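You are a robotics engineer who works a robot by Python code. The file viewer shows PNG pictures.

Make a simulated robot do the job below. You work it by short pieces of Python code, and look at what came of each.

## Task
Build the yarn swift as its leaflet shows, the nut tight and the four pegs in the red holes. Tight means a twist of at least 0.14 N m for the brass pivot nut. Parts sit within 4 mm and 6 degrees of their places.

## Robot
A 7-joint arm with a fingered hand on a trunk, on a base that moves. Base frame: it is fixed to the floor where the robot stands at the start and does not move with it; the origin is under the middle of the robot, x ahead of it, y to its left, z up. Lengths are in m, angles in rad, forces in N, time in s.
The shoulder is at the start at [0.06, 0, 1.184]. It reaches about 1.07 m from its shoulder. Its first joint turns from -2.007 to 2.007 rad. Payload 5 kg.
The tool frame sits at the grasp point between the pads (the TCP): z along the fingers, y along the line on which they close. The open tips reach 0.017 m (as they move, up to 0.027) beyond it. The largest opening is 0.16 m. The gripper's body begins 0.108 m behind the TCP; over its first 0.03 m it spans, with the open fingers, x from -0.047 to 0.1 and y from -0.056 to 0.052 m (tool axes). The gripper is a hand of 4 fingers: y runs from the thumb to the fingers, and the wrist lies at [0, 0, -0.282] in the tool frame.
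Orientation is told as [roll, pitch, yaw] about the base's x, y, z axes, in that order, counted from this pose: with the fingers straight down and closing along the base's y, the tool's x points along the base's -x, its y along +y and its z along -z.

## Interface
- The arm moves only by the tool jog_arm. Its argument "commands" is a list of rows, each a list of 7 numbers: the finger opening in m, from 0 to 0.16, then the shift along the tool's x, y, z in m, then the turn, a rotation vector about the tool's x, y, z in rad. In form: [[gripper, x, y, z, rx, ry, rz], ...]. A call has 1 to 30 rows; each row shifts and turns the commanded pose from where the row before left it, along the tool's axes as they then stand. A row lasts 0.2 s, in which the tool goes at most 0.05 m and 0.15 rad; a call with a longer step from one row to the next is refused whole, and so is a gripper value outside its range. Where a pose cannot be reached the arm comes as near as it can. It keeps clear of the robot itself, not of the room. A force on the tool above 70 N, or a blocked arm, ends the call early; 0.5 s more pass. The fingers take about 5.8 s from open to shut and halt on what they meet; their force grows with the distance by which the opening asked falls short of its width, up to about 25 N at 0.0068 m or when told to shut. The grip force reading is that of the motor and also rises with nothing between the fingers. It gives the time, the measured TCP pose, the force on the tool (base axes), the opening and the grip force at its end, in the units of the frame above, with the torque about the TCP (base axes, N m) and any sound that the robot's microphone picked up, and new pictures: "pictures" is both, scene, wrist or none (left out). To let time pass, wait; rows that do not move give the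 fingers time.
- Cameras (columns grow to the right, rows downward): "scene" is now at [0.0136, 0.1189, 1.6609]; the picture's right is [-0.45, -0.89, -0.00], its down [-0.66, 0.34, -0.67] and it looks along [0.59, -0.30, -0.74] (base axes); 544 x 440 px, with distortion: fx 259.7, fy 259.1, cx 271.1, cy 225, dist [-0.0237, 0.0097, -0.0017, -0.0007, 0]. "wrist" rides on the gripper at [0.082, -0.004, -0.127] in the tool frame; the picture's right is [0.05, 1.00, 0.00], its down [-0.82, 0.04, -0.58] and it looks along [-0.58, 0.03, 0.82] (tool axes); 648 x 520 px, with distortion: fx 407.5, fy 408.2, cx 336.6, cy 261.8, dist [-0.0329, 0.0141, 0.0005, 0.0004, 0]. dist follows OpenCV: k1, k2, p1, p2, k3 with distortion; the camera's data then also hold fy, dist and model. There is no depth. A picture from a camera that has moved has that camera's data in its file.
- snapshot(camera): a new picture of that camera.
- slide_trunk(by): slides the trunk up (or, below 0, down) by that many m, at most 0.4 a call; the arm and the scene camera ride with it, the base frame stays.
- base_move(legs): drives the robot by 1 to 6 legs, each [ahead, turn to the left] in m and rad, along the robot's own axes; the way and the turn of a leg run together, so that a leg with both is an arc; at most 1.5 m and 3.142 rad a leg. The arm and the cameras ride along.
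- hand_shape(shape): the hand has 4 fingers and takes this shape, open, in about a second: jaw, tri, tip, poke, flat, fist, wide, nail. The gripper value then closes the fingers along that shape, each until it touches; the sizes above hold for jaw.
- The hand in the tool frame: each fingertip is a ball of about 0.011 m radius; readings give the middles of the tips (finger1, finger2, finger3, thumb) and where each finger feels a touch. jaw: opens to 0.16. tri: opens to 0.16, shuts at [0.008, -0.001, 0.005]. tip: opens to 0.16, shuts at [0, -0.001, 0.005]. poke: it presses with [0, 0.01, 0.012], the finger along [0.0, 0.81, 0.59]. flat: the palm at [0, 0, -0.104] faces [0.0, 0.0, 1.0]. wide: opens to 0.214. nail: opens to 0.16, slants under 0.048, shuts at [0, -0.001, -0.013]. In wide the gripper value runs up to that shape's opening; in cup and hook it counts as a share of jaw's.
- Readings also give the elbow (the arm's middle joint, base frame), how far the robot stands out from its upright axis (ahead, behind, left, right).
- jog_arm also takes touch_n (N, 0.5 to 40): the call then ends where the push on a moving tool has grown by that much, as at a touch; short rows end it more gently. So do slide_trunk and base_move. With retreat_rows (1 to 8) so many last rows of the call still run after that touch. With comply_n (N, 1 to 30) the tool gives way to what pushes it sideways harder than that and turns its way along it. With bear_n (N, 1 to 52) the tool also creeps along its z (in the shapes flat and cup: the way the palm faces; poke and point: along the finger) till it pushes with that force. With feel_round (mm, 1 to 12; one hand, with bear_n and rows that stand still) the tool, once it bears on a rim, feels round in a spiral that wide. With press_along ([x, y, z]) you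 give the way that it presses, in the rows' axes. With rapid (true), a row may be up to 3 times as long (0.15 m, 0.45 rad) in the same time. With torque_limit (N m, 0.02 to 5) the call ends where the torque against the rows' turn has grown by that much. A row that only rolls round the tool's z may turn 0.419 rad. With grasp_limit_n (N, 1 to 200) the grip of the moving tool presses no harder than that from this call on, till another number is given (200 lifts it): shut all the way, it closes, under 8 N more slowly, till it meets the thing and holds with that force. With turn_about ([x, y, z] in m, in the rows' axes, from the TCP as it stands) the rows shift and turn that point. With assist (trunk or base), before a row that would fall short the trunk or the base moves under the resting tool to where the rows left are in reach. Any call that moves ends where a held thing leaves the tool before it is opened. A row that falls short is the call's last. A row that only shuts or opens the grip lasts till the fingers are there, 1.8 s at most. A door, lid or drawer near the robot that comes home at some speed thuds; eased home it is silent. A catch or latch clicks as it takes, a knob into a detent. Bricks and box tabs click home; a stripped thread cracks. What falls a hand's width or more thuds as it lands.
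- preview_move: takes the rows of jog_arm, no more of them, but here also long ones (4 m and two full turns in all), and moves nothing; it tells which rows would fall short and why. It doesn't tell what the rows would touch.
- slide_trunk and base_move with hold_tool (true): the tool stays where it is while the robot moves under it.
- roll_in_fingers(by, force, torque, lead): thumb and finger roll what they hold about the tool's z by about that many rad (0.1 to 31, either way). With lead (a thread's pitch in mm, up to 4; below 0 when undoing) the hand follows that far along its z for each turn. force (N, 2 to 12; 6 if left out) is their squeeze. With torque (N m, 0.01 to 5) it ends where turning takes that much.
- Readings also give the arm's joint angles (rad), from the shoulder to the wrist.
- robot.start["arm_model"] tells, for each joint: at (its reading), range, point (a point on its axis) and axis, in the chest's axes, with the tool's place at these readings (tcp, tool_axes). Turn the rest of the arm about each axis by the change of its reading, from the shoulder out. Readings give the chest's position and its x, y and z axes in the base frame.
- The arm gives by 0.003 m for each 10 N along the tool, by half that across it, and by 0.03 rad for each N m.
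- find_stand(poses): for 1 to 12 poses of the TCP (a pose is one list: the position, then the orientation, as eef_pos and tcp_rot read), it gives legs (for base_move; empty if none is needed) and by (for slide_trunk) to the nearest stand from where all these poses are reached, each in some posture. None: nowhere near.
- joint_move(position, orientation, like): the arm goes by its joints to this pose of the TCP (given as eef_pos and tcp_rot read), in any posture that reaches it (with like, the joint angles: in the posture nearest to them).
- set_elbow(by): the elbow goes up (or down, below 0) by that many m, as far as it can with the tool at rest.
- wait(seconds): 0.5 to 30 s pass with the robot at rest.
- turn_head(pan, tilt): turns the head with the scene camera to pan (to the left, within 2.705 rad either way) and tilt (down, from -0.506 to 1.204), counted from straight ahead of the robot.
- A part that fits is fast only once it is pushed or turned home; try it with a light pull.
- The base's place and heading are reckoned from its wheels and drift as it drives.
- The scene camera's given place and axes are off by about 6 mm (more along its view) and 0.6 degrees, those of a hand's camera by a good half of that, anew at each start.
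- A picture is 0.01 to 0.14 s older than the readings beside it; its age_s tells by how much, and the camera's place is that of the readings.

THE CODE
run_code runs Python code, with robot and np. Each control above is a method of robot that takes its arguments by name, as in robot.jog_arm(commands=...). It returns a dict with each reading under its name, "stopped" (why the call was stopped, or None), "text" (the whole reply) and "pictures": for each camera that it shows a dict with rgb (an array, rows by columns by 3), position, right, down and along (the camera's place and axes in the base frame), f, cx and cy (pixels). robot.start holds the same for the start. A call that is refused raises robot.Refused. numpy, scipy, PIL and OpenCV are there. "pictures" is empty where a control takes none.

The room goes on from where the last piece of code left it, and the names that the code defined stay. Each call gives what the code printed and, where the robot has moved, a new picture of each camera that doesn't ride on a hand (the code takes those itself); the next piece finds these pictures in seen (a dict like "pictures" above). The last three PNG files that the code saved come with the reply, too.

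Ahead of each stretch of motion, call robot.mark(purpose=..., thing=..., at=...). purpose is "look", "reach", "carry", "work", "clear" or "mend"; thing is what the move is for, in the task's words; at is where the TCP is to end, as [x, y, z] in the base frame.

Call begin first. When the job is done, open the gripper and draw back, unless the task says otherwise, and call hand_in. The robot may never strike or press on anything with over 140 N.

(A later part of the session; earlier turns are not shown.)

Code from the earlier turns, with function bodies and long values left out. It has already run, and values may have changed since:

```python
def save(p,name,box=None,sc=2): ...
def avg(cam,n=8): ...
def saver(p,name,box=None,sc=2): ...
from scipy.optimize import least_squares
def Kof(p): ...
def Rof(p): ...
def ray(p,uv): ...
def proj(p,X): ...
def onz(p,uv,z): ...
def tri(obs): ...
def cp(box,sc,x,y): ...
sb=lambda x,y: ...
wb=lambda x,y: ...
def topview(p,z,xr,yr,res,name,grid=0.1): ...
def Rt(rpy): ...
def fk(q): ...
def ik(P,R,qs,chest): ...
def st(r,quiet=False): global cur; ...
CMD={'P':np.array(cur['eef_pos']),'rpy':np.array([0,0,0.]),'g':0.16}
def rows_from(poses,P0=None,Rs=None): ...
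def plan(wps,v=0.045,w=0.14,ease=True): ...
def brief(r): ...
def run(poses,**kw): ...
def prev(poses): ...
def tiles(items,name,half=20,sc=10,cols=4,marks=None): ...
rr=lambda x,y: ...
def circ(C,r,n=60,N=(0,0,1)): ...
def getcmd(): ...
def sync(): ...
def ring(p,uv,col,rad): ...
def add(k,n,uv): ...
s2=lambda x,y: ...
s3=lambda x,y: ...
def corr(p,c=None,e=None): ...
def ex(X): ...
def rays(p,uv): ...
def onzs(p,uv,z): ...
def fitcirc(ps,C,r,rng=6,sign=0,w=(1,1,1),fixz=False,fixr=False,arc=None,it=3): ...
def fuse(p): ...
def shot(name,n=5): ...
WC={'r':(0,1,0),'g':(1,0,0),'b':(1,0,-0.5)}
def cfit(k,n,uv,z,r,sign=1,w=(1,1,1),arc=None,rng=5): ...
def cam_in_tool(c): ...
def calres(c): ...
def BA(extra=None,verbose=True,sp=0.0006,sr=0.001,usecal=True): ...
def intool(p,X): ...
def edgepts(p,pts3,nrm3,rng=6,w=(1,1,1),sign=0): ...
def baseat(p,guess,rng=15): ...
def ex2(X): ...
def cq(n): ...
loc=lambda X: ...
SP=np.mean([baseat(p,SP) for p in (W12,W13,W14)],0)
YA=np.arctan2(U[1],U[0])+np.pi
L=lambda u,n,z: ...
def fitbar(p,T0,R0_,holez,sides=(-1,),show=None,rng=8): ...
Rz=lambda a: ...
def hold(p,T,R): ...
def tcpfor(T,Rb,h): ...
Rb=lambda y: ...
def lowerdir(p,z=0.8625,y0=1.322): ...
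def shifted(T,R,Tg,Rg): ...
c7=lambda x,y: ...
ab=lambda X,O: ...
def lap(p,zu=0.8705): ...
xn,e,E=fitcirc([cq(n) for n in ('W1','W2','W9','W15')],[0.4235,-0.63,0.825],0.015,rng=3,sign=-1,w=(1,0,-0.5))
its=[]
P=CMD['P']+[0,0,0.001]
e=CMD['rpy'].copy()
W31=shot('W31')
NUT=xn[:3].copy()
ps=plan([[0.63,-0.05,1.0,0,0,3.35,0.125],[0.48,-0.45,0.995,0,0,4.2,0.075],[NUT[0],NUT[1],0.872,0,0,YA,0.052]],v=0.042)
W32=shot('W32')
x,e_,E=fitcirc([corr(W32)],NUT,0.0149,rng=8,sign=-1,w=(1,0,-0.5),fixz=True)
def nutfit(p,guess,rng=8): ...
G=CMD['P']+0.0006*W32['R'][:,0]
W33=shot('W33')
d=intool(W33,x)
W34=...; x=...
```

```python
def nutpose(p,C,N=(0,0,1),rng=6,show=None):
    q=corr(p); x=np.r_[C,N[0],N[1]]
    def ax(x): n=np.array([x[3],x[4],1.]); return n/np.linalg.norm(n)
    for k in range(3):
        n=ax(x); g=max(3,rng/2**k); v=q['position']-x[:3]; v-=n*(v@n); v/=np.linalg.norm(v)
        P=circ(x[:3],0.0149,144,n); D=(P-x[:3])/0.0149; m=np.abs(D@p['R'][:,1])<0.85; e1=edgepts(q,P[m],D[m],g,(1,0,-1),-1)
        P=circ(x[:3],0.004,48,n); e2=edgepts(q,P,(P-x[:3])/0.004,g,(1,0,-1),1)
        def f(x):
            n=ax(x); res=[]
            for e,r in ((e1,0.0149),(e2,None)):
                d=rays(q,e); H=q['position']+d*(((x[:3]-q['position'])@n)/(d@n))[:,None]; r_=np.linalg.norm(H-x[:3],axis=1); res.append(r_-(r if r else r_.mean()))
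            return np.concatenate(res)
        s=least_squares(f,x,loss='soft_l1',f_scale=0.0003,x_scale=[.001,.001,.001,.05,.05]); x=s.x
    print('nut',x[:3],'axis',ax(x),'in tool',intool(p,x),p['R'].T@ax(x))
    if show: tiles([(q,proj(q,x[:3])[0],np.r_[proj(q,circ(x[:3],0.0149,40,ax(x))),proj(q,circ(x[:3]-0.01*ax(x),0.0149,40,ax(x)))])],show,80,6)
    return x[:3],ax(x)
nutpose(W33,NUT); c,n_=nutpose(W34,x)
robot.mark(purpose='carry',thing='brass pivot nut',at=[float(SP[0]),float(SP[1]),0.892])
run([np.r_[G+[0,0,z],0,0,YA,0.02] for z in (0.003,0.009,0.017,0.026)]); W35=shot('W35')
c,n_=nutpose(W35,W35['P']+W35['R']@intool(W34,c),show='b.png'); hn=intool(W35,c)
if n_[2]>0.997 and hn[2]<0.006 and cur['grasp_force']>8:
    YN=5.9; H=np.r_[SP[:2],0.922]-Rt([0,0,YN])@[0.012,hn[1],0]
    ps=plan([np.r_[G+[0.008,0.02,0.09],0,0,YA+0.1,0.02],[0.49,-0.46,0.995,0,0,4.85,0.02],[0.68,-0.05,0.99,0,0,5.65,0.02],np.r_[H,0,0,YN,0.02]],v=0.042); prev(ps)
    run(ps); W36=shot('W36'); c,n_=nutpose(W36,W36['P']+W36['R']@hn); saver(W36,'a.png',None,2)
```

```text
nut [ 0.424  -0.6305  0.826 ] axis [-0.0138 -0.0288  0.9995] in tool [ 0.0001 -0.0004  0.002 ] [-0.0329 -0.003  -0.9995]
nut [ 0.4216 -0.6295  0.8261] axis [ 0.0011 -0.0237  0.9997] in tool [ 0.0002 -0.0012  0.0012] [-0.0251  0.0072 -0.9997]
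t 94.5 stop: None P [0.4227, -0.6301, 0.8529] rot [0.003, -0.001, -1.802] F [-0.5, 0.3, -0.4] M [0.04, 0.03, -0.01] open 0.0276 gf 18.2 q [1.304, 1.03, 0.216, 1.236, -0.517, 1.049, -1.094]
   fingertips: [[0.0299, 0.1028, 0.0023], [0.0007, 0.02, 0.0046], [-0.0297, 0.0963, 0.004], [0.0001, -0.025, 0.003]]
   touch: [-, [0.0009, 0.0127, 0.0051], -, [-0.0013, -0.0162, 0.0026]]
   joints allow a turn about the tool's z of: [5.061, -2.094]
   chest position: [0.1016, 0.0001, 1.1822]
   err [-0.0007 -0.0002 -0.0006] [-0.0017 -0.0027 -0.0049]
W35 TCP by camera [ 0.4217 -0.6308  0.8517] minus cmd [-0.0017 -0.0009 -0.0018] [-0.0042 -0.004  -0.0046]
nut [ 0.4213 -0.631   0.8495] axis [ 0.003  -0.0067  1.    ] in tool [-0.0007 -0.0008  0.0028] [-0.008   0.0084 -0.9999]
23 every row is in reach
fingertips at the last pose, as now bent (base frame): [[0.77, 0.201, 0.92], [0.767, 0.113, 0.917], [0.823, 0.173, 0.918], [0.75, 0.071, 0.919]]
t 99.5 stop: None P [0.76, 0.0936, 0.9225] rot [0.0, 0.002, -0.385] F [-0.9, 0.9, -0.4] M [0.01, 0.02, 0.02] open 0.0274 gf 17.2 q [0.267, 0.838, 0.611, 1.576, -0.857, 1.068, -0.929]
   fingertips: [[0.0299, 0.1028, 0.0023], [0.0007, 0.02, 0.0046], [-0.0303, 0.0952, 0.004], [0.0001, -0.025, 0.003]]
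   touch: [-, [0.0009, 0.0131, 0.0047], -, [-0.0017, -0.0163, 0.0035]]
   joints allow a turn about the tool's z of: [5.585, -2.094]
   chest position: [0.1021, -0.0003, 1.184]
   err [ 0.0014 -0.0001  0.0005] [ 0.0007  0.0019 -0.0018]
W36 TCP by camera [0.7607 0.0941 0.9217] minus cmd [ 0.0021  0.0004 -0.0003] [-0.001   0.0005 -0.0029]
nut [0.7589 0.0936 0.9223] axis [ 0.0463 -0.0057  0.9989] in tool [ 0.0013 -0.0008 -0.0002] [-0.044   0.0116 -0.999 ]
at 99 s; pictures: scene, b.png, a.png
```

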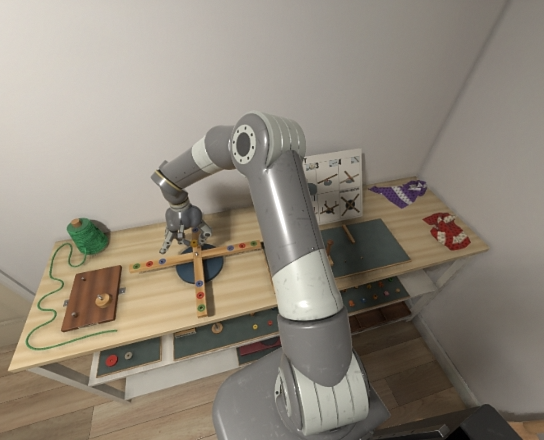

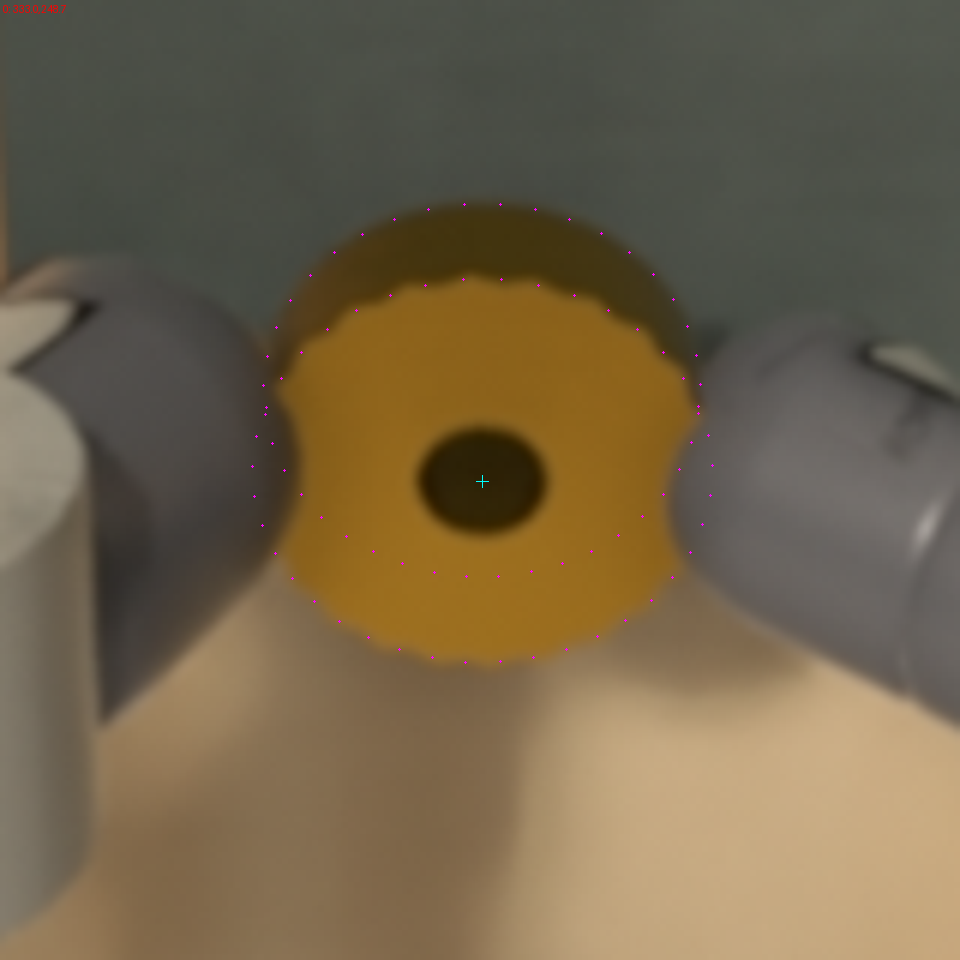

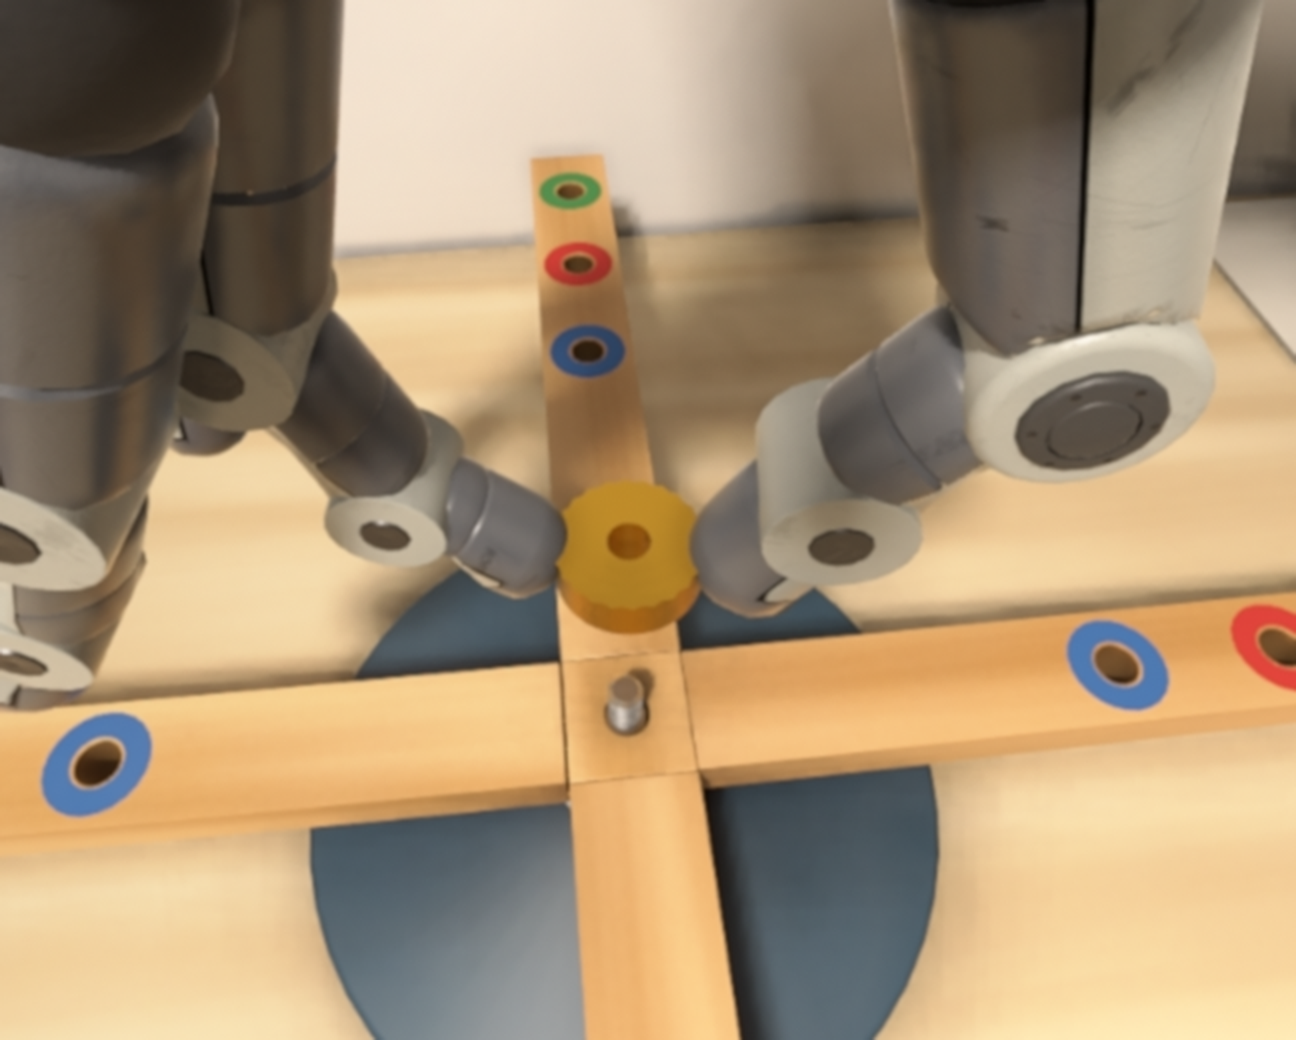

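```python
q=corr(W36); xt=fitcirc([q],onz(q,rr(625,690),0.879),0.003,rng=3,sign=0,fixz=True)[0]; print(xt)
def ringat(p,guess,c,rng=8):
    x,e,E=fitcirc([corr(p)],guess,0.01235,rng=rng,sign=1,w=WC[c],fixz=True); print('ring',c,x,round(e,5),len(E[0])); return x[:3]
RG=[ringat(W36,onz(q,rr(*u),0.8625),c) for u,c in (((98,762),'b'),((1116,663),'b'),((588,350),'b'),((578,264),'r'))]; print((RG[0]+RG[1])/2,np.linalg.norm(RG[0]-RG[1]))
tiles([(q,proj(q,xt[:3])[0],proj(q,circ(xt[:3],xt[3],16)))],'b.png',25,12)
def nuthole(p,zt=0.0024):
    q=corr(p); x,e,E=fitcirc([q],p['P']+p['R']@[-0.0005,-0.0008,zt],0.004,rng=5,sign=1,w=(0,1,0),fixz=True); print('hole',x,intool(p,x)); return x[:3]
c=nuthole(W36); nuthole(W35)
P=CMD['P']+np.r_[(xt[:3]-c)[:2],0]; P[2]=0.8955
run(plan([np.r_[P+[0.002,-0.001,0.01],0,0,YN,0.02],np.r_[P,0,0,YN,0.02]],v=0.016)); W37=shot('W37')
RG2=[ringat(W37,g_,c_) for g_,c_ in zip(RG,'bbbr')]; dd=np.array(RG2)-RG; print(dd); c=nuthole(W37); print('to go',xt[:3]+dd[:2].mean(0)-c); saver(W37,'a.png',None,1.5)
```

```text
[0.7475 0.0976 0.879  0.0037]
ring b [0.7773 0.2202 0.8625 0.0124] 2e-05 90
ring b [ 0.7203 -0.0251  0.8625  0.0123] 2e-05 90
ring b [0.8715 0.0686 0.8625 0.0123] 4e-05 90
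ring r [0.9157 0.0583 0.8625 0.0122] 5e-05 90
[0.7488 0.0976 0.8625] 0.2518302918851095
hole [0.7606 0.093  0.9197 0.0042] [-0.0005 -0.0008  0.0024]
hole [ 0.4213 -0.6308  0.8499  0.0041] [-0.0005 -0.0008  0.0024]
t 100.7 stop: None P [0.7466, 0.0995, 0.895] rot [0.002, 0.002, -0.385] F [-0.8, -0.7, -0.1] M [0.0, -0.03, 0.0] open 0.0274 gf 17.9 q [0.255, 0.855, 0.595, 1.627, -0.86, 0.991, -0.866]
   fingertips: [[0.0299, 0.1028, 0.0023], [0.0007, 0.02, 0.0046], [-0.0303, 0.0952, 0.004], [0.0001, -0.025, 0.003]]
   touch: [-, [0.0007, 0.0133, 0.0053], -, [-0.0011, -0.0152, 0.0032]]
   joints allow a turn about the tool's z of: [5.585, -2.269]
   chest position: [0.1022, -0.0002, 1.184]
   err [ 0.001   0.0012 -0.0005] [ 0.0026  0.0011 -0.0018]
W37 TCP by camera [0.7465 0.0977 0.8949] minus cmd [ 0.001  -0.0006 -0.0006] [-0.0002 -0.0005 -0.0036]
ring b [0.7763 0.2202 0.8625 0.0128] 9e-05 52
ring b [ 0.7191 -0.0243  0.8625  0.0123] 3e-05 90
ring b [0.8694 0.069  0.8625 0.0122] 4e-05 90
ring r [0.9133 0.0588 0.8625 0.0121] 6e-05 90
[[-0.001  -0.0001  0.    ]
 [-0.0012  0.0007  0.    ]
 [-0.0021  0.0004  0.    ]
 [-0.0024  0.0005  0.    ]]
hole [0.7468 0.0977 0.8926 0.0042] [-0.0005 -0.0007  0.0024]
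to go [-0.0003  0.0002 -0.0136]
at 101 s; pictures: scene, b.png, a.png
```

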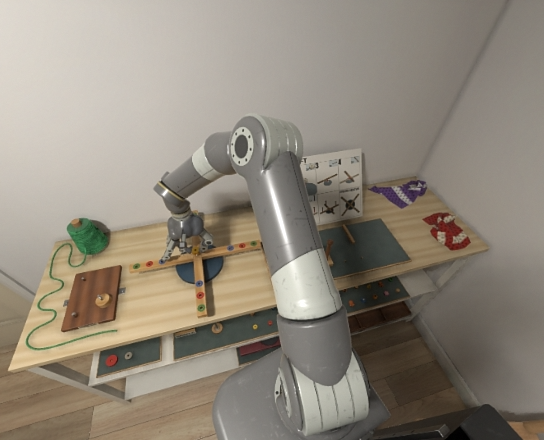

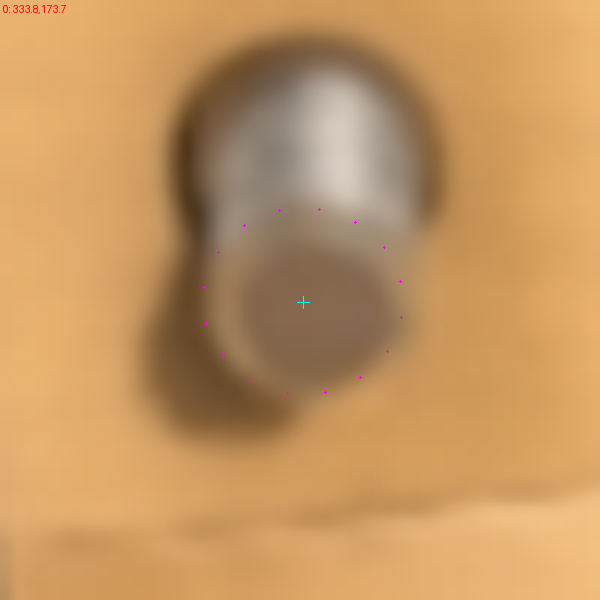

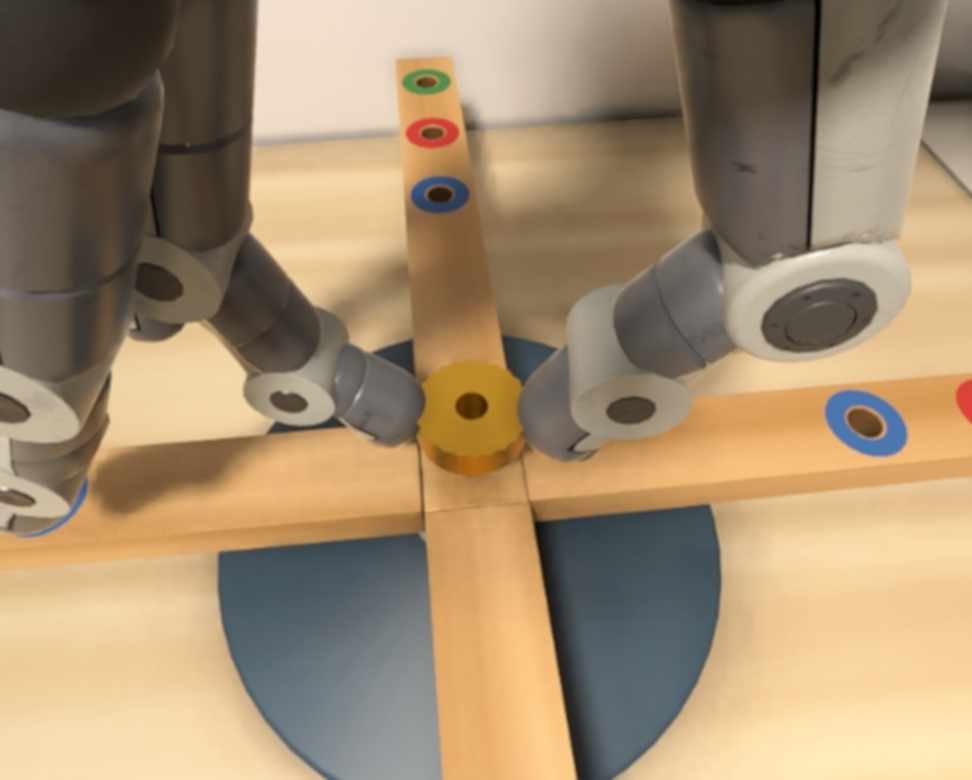

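```python
P=CMD['P']+[0.0004,0.0004,0]
run([np.r_[P[:2],z,0,0,YN,0.02] for z in np.arange(0.895,0.8835,-0.0012)],touch_n=3); W38=shot('W38')
c=nuthole(W38); nutpose(W37,W37['P']+W37['R']@hn); nutpose(W38,W38['P']+W38['R']@hn,show='a.png')
```

```text
t 103.1 stop: stopped in row 9: the force on the tool changed by as much as was asked; the commanded pose now lies on the row's line, as far along as the tool got P [0.7478, 0.0989, 0.8864] rot [0.002, 0.001, -0.386] F [0.7, -0.8, -1.4] M [0.07, -0.05, -0.03] open 0.0269 gf 17.8 q [0.253, 0.871, 0.588, 1.625, -0.862, 0.974, -0.857]
   fingertips: [[0.0299, 0.1028, 0.0023], [-0.0003, 0.0218, 0.0063], [-0.0295, 0.0936, 0.0035], [0.0001, -0.025, 0.003]]
   touch: [-, [0.0017, 0.0143, 0.0062], -, [-0.0007, -0.0148, 0.0033]]
   joints allow a turn about the tool's z of: [5.585, -2.269]
   chest position: [0.1022, -0.0003, 1.184]
   stopped in row 9: the force on the tool changed by as much as was asked; the commanded pose now lies on the row's line, as far along as the tool got
   err [0.0018 0.0002 0.0022] [ 0.0022  0.0002 -0.0028]
W38 TCP by camera [0.7471 0.0978 0.886 ] minus cmd [ 0.0007 -0.0013 -0.0005] [ 0.0028  0.0004 -0.0044]
hole [0.7477 0.0981 0.8838 0.0041] [-0.0003 -0.0001  0.0024]
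nut [0.7454 0.0982 0.8948] axis [0.053  0.0058 0.9986] in tool [ 0.001  -0.0008  0.0001] [-0.0462  0.0263 -0.9986]
nut [0.7462 0.0987 0.8862] axis [0.0513 0.0117 0.9986] in tool [ 0.0013 -0.0002  0.    ] [-0.0421  0.0321 -0.9986]
at 103 s; pictures: scene, a.png
```

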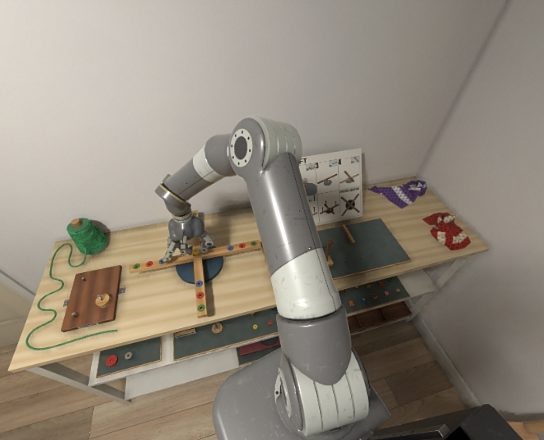

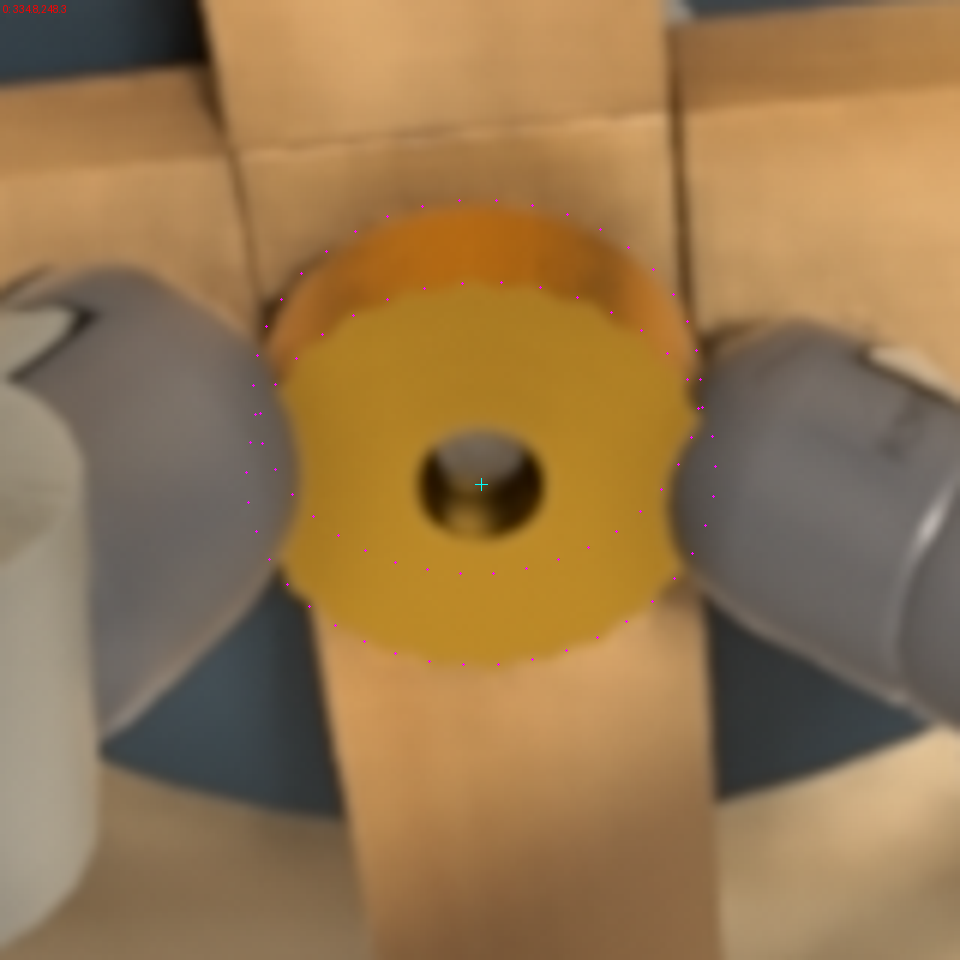

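```python
robot.mark(purpose='work',thing='brass pivot nut',at=[float(SP[0]),float(SP[1]),0.880])
rows=[[0.02,0,0,0,0,0,a] for a in [0.1,0.2]+[0.32]*10+[0.2]]
r=st(robot.jog_arm(commands=rows,bear_n=2.5,torque_limit=0.14),True); brief(r); CMD['rpy'][2]-=3.7; sync(); print(CMD)
W39=shot('W39'); c=nuthole(W39); nutpose(W39,W39['P']+W39['R']@hn,show='a.png'); saver(W39,'b.png',None,1.5)
```

```text
t 106.6 stop: None P [0.7468, 0.0987, 0.8853] rot [0.002, -0.002, 2.196] F [1.8, -2.6, 2.2] M [-0.08, 0.06, 0.0] open 0.0262 gf 18.3 q [-0.361, 0.798, -0.269, 1.623, 0.047, 0.885, 2.251]
   fingertips: [[0.0299, 0.1028, 0.0023], [-0.0003, 0.0218, 0.0063], [-0.0295, 0.0936, 0.0035], [0.0006, -0.0239, 0.0038]]
   touch: [-, [0.0009, 0.0133, 0.0063], -, [-0.0002, -0.0147, 0.0034]]
   joints allow a turn about the tool's z of: [1.92, -5.934]
   chest position: [0.102, -0.0005, 1.184]
{'P': array([0.7464, 0.099 , 0.8842]), 'rpy': array([0.    , 0.    , 2.2007]), 'g': np.float64(0.02)}
W39 TCP by camera [0.7486 0.0968 0.8848] minus cmd [ 0.0022 -0.0022  0.0006] [-0.0003  0.0003 -0.0068]
hole [0.7474 0.0977 0.8826 0.0041] [-0.0002  0.0003  0.0024]
nut [0.7559 0.0869 0.901 ] axis [ 0.5388 -0.7456  0.392 ] in tool [ 0.0135 -0.0003 -0.016 ] [ 0.9196 -0.001  -0.3929]
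at 107 s; pictures: scene, a.png, b.png
```

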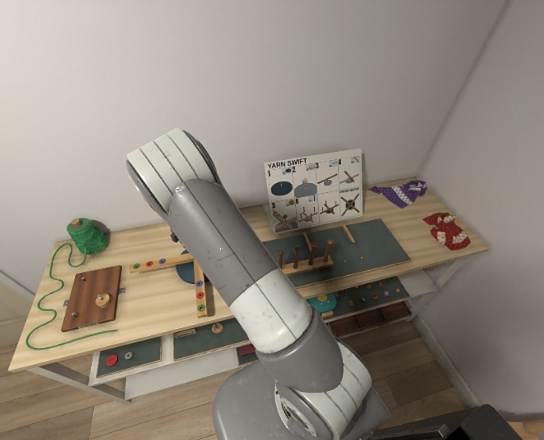

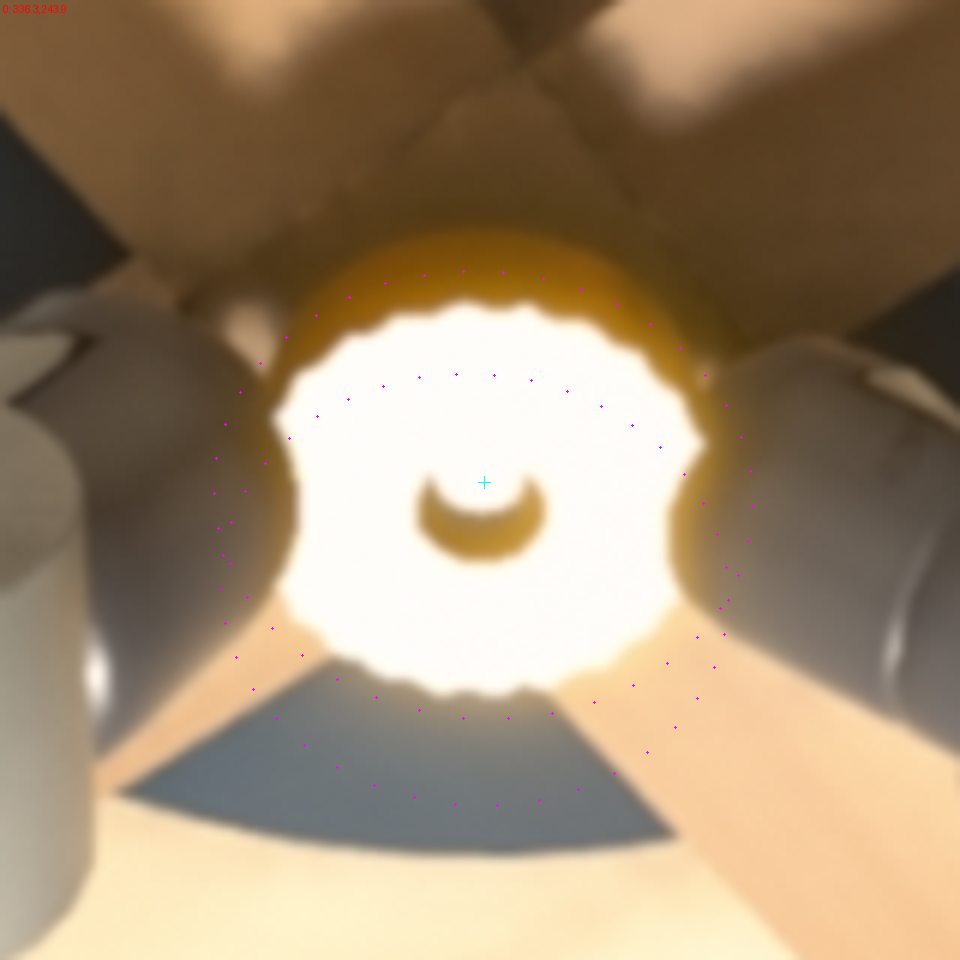

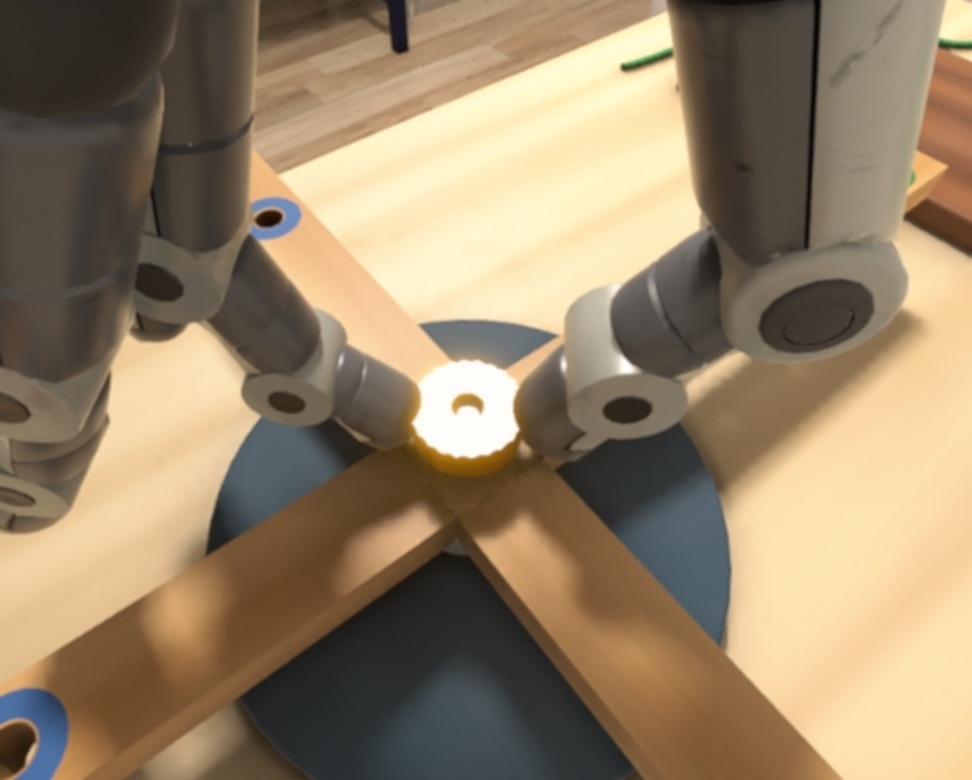

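```python
def baserim(p,yaw=1.34,show=None):
    q=corr(p); x=SP.copy()
    for k in range(3):
        P=circ(x,0.09,360); N=(P-x)/0.09; im=np.asarray(p['rgb'],float); ui=proj(q,P-0.004*N); uo=proj(q,P+0.004*N); ok=[]
        for a_,b_ in zip(ui,uo):
            if min(a_.min(),b_.min())<3 or max(a_[0],b_[0])>644 or max(a_[1],b_[1])>516: ok.append(False); continue
            ci=im[int(a_[1]),int(a_[0])]; co=im[int(b_[1]),int(b_[0])]; ok.append(ci[2]>ci[0]+5 and co[0]>co[2]+25 and co[0]>120)
        ok=np.array(ok); e=edgepts(q,P[ok],N[ok],7 if k==0 else 4,(1,0.5,0),1)
        s=least_squares(lambda x:np.linalg.norm(onzs(q,e,x[2])-x,axis=1)-0.09,x,loss='cauchy',f_scale=0.0002,x_scale=0.001); x=s.x
    print('base',x,len(e),'in tool',intool(p,x)); return x
for p in (W37,W38,W39): baserim(p)
tiles([(W38,(335,248)),(W39,(335,248))],'a.png',22,14)
```

```text
base [0.7473 0.0981 0.8142] 124 in tool [-0.0009 -0.0003  0.0808]
base [0.7476 0.0981 0.8145] 129 in tool [-0.0003 -0.0003  0.0717]
base [0.7475 0.0976 0.8145] 97 in tool [0.     0.0002 0.0706]
at 107 s; pictures: a.png
```

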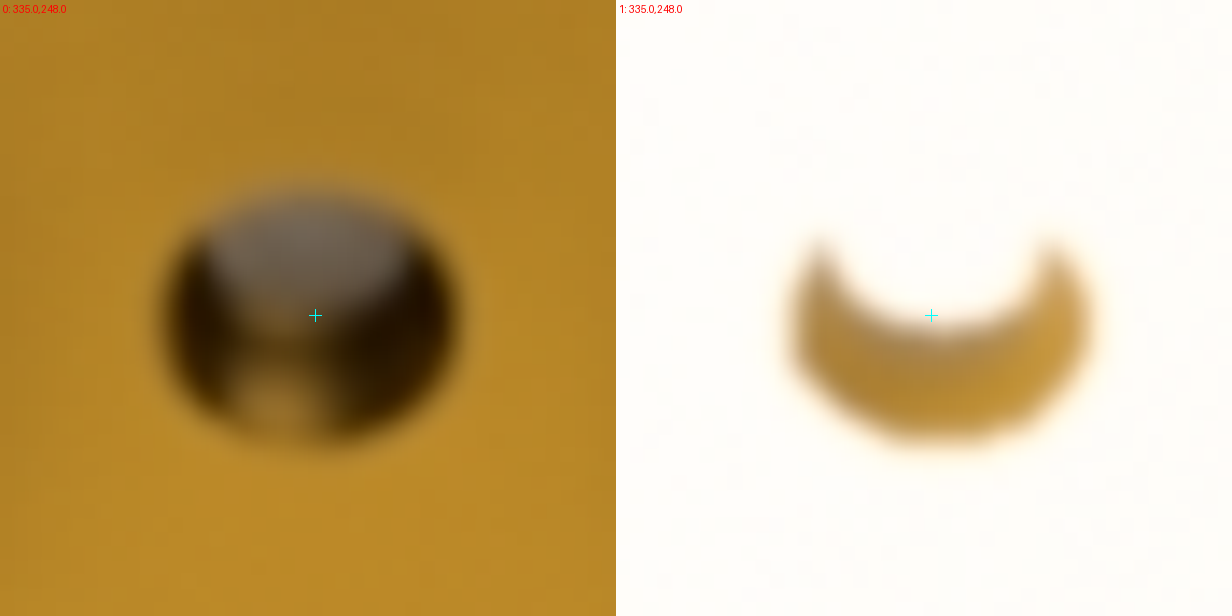

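```python
r=st(robot.roll_in_fingers(by=12.6,force=6,torque=0.18,lead=1.25),True); brief(r); CMD['g']=r['opening']; sync(); print(CMD)
W40=shot('W40'); baserim(W40); tiles([(W39,(335,248)),(W40,(335,248))],'a.png',60,6)
```

```text
t 151.3 stop: None P [0.7475, 0.0991, 0.8814] rot [-0.007, 0.001, 2.164] F [-0.9, -1.1, 0.0] M [-0.02, 0.04, 0.03] open 0.0358 gf 0.1 q [-0.787, 1.031, -0.922, 1.63, 0.649, 1.157, 1.759]
   mean force: [-0.37, -0.41, -0.34]
   fingertips: [[0.0295, 0.1197, -0.0113], [0.0003, 0.0286, 0.0058], [-0.0302, 0.1245, -0.0139], [0.0002, -0.0312, 0.0033]]
   chest position: [0.1025, -0.0001, 1.181]
   fingers rolled: 12.601
   strokes: 6
{'P': array([0.7472, 0.0978, 0.8811]), 'rpy': array([-0.0065,  0.0004,  2.1609]), 'g': 0.0358}
W40 TCP by camera [0.7475 0.097  0.8804] minus cmd [ 0.0002 -0.0009 -0.0007] [ 0.0021 -0.0002  0.0037]
base [0.7465 0.0982 0.8136] 100 in tool [-0.0007  0.0013  0.0673]
at 151 s; pictures: scene, a.png
```

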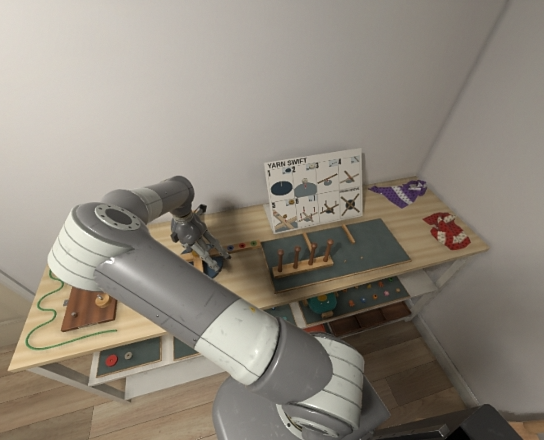

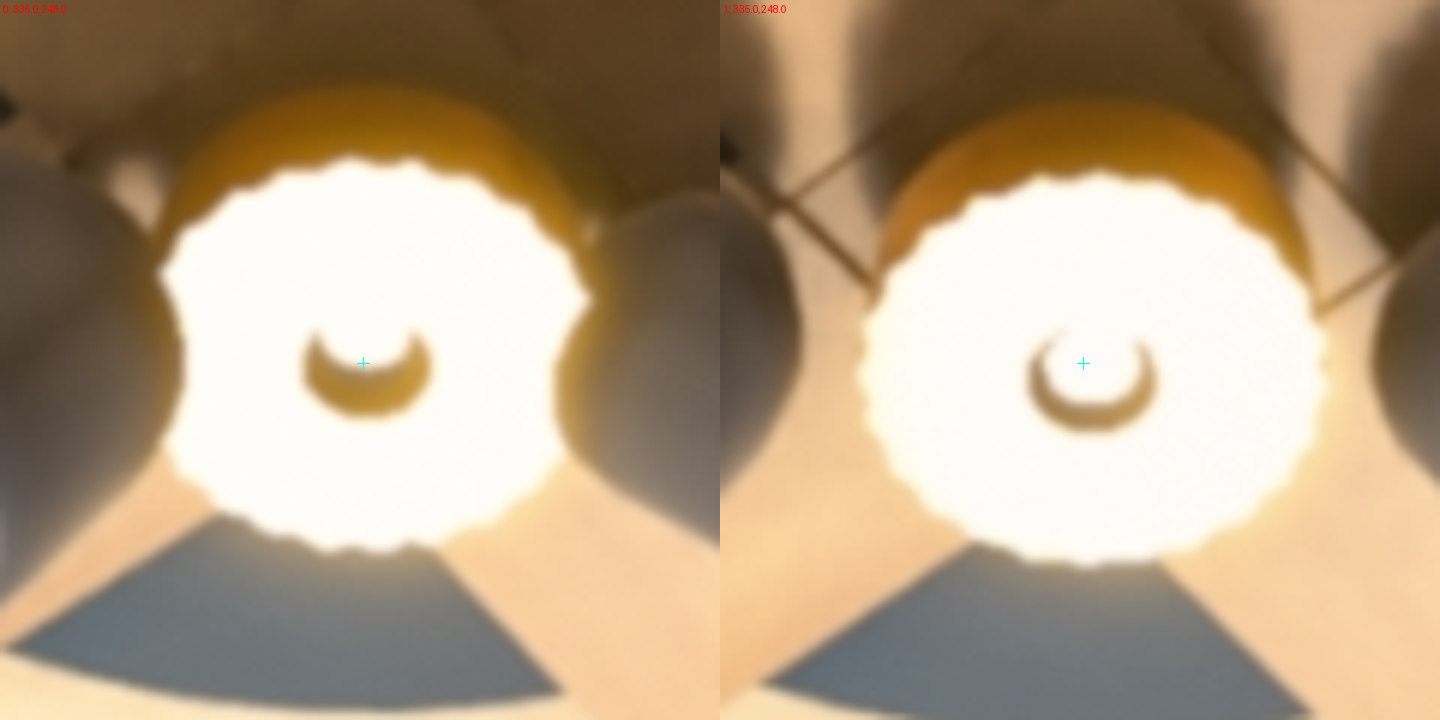

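```python
def spin(rows,**kw):
    r=st(robot.jog_arm(commands=rows,**kw),True); print('t',r['time'],'stop:',r['stopped'],'P',r['eef_pos'],'rot',r['tcp_rot'],'F',r['ft_force'],'M',r['moment'],'open',r['opening'],'gf',r['grasp_force'],'q',r['joint angles'],r.get('touch'),r.get('sound'))
    CMD['rpy']=CMD['rpy']-[0,0,sum(x[6] for x in rows)]; CMD['g']=rows[-1][0]
    if r['stopped']: CMD['rpy'][2]=4.7; sync()
    return r
ST=[0.22]+[0.4]*12+[0.2]
def nuttop(p,zg):
    "height of the nut's top on the spindle's axis"
    b_=baserim(p); q=corr(p); z=zg+b_[2]-0.8143; x=np.r_[b_[:2],z]
    for k in range(3):
        P=circ(x,0.0149,144); D=(P-x)/0.0149; m=np.abs(D@p['R'][:,1])<0.7; e=edgepts(q,P[m],D[m],5 if k==0 else 3,None,0)
        s=least_squares(lambda v:np.linalg.norm(onzs(q,e,v[0])[:,:2]-b_[:2],axis=1)-v[1],[x[2],0.0149],loss='soft_l1',f_scale=0.0003); x[2]=s.x[0]
    z=x[2]-b_[2]+0.8143; print('nut top',round(z,4),s.x[1].round(4)); return z
print(nuttop(W38,0.8838),nuttop(W39,0.883),nuttop(W40,0.8805))
first=rows_from([np.r_[0.7472,0.0978,0.8818,0,0,2.18,0.038]])
back=[[0.038,0,0,0,0,0,-a] for a in ST]
t=robot.preview_move(commands=first+back+[[0.02,0,0,0,0,0,a] for a in ST])['text']; print(t)
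if t.startswith('every'):
    CMD['P']=np.array([0.7472,0.0978,0.8818]); CMD['rpy']=np.array([0,0,2.18+first[0][6]])
    spin(first+back+[[0.02,0,0,0,0,0,0]],grasp_limit_n=8); Wa=shot('N0a'); nuttop(Wa,0.8805)
    spin([[0.02,0,0,0,0,0,a] for a in ST],torque_limit=0.12); Wb=shot('N0b'); zt=nuttop(Wb,0.8795)
    tiles([(Wa,(335,248)),(Wb,(335,248))],'a.png',90,4)
```

```text
base [0.7476 0.0981 0.8145] 129 in tool [-0.0003 -0.0003  0.0717]
nut top 0.8836 0.0147
base [0.7475 0.0976 0.8145] 97 in tool [0.     0.0002 0.0706]
nut top 0.8829 0.015
base [0.7465 0.0982 0.8136] 100 in tool [-0.0007  0.0013  0.0673]
nut top 0.8803 0.015
0.8836159428231147 0.8829050965866867 0.880331567585763
every row is in reach
fingertips at the last pose, as now bent (base frame): [[0.666, 0.005, 0.893], [0.724, 0.081, 0.876], [0.628, 0.052, 0.896], [0.773, 0.116, 0.878]]
t 156.0 stop: None P [0.7474, 0.0981, 0.8813] rot [0.002, 0.004, 1.112] F [-0.8, 0.3, -0.7] M [-0.04, 0.02, -0.02] open 0.0263 gf 7.8 q [0.077, 0.817, 0.337, 1.621, -0.593, 0.894, -2.496] [None, [0.0013, 0.0151, 0.0064], None, [-0.0011, -0.0144, 0.0039]] None
N0a TCP by camera [0.7475 0.0976 0.8801] minus cmd [ 0.0003 -0.0002 -0.0017] [-0.0021  0.     -0.0067]
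base [0.7473 0.0985 0.8145] 46 in tool [-0.0007  0.0004  0.0662]
nut top 0.8803 0.0147
t 159.3 stop: None P [0.7475, 0.0983, 0.8816] rot [-0.003, -0.002, 2.177] F [-0.6, 1.0, 0.7] M [0.03, 0.01, 0.04] open 0.0257 gf 8.0 q [-0.777, 1.025, -0.902, 1.627, 0.632, 1.148, 1.761] [None, [0.0001, 0.0149, 0.0058], None, [-0.0002, -0.0144, 0.0038]] None
N0b TCP by camera [0.7481 0.0976 0.8807] minus cmd [ 0.0009 -0.0002 -0.0011] [ 0.0031 -0.0005 -0.0016]
base [0.747  0.0983 0.8144] 92 in tool [-0.0006  0.0006  0.0668]
nut top 0.8791 0.015
at 159 s; pictures: scene, a.png
```

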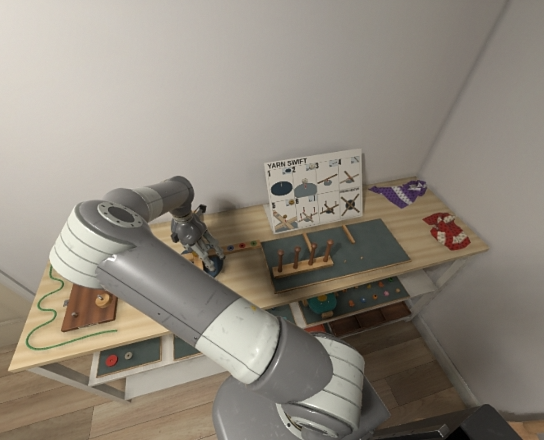

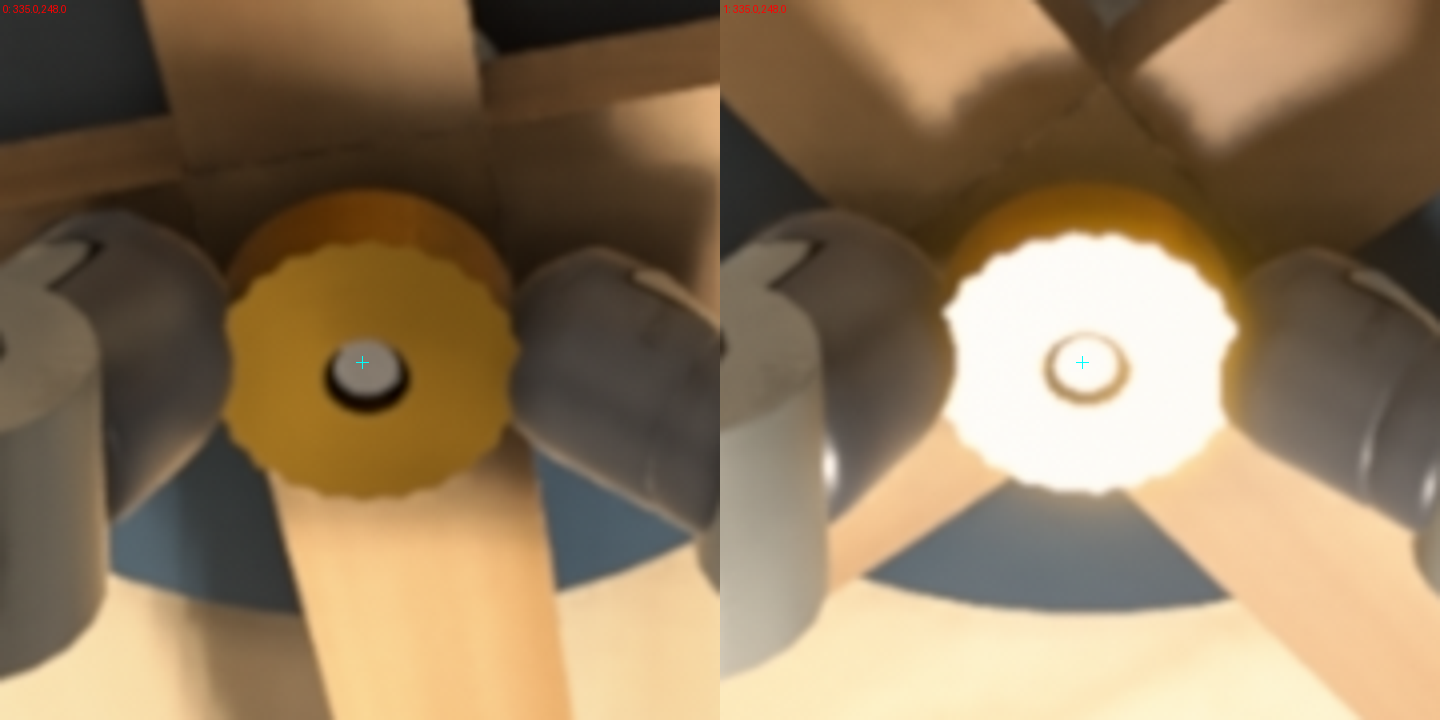

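```python
k=1
while zt>0.8748 and k<6:
    r=spin([[0.038,0,0,0,0,0,0]]+back+[[0.02,0,0,0,0,0,0]])
    if r['stopped']: break
    Wa=shot('N%da'%k,3); za=nuttop(Wa,zt)
    r=spin([[0.02,0,0,0,0,0,a] for a in ST],torque_limit=0.12); Wb=shot('N%db'%k,3); z2=nuttop(Wb,zt-0.001); k+=1
    ok=0.0006<zt-z2<0.0016; zt=z2
    if r['stopped'] or not ok: break
tiles([(Wa,(335,248)),(Wb,(335,248))],'a.png',90,4)
```

```text
t 164.8 stop: None P [0.7472, 0.0982, 0.8814] rot [0.0, 0.004, 1.116] F [-0.2, 0.3, 0.1] M [0.05, 0.02, 0.0] open 0.0273 gf 8.3 q [0.079, 0.817, 0.339, 1.623, -0.593, 0.894, -2.499] [None, [0.0003, 0.0151, 0.0055], None, [-0.0023, -0.0148, 0.0042]] None
N1a TCP by camera [0.7479 0.0978 0.8817] minus cmd [ 0.0007 -0.     -0.0001] [-0.0017 -0.     -0.0032]
base [0.7476 0.0985 0.8152] 46 in tool [-0.0007  0.0002  0.0664]
nut top 0.8793 0.0147
t 168.0 stop: None P [0.7486, 0.0964, 0.8835] rot [-0.002, 0.002, 2.181] F [-1.8, -0.8, 1.0] M [-0.01, 0.04, 0.11] open 0.0252 gf 8.3 q [-0.78, 1.026, -0.908, 1.627, 0.634, 1.15, 1.758] [None, [-0.0001, 0.0151, 0.0058], None, [0.0, -0.0141, 0.0051]] None
N1b TCP by camera [0.7486 0.0974 0.8827] minus cmd [ 0.0014 -0.0004  0.0009] [ 0.0027 -0.0037 -0.0013]
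base [0.7476 0.0974 0.8146] 93 in tool [-0.001   0.0007  0.0685]
nut top 0.8789 0.0149
at 168 s; pictures: scene, a.png
```

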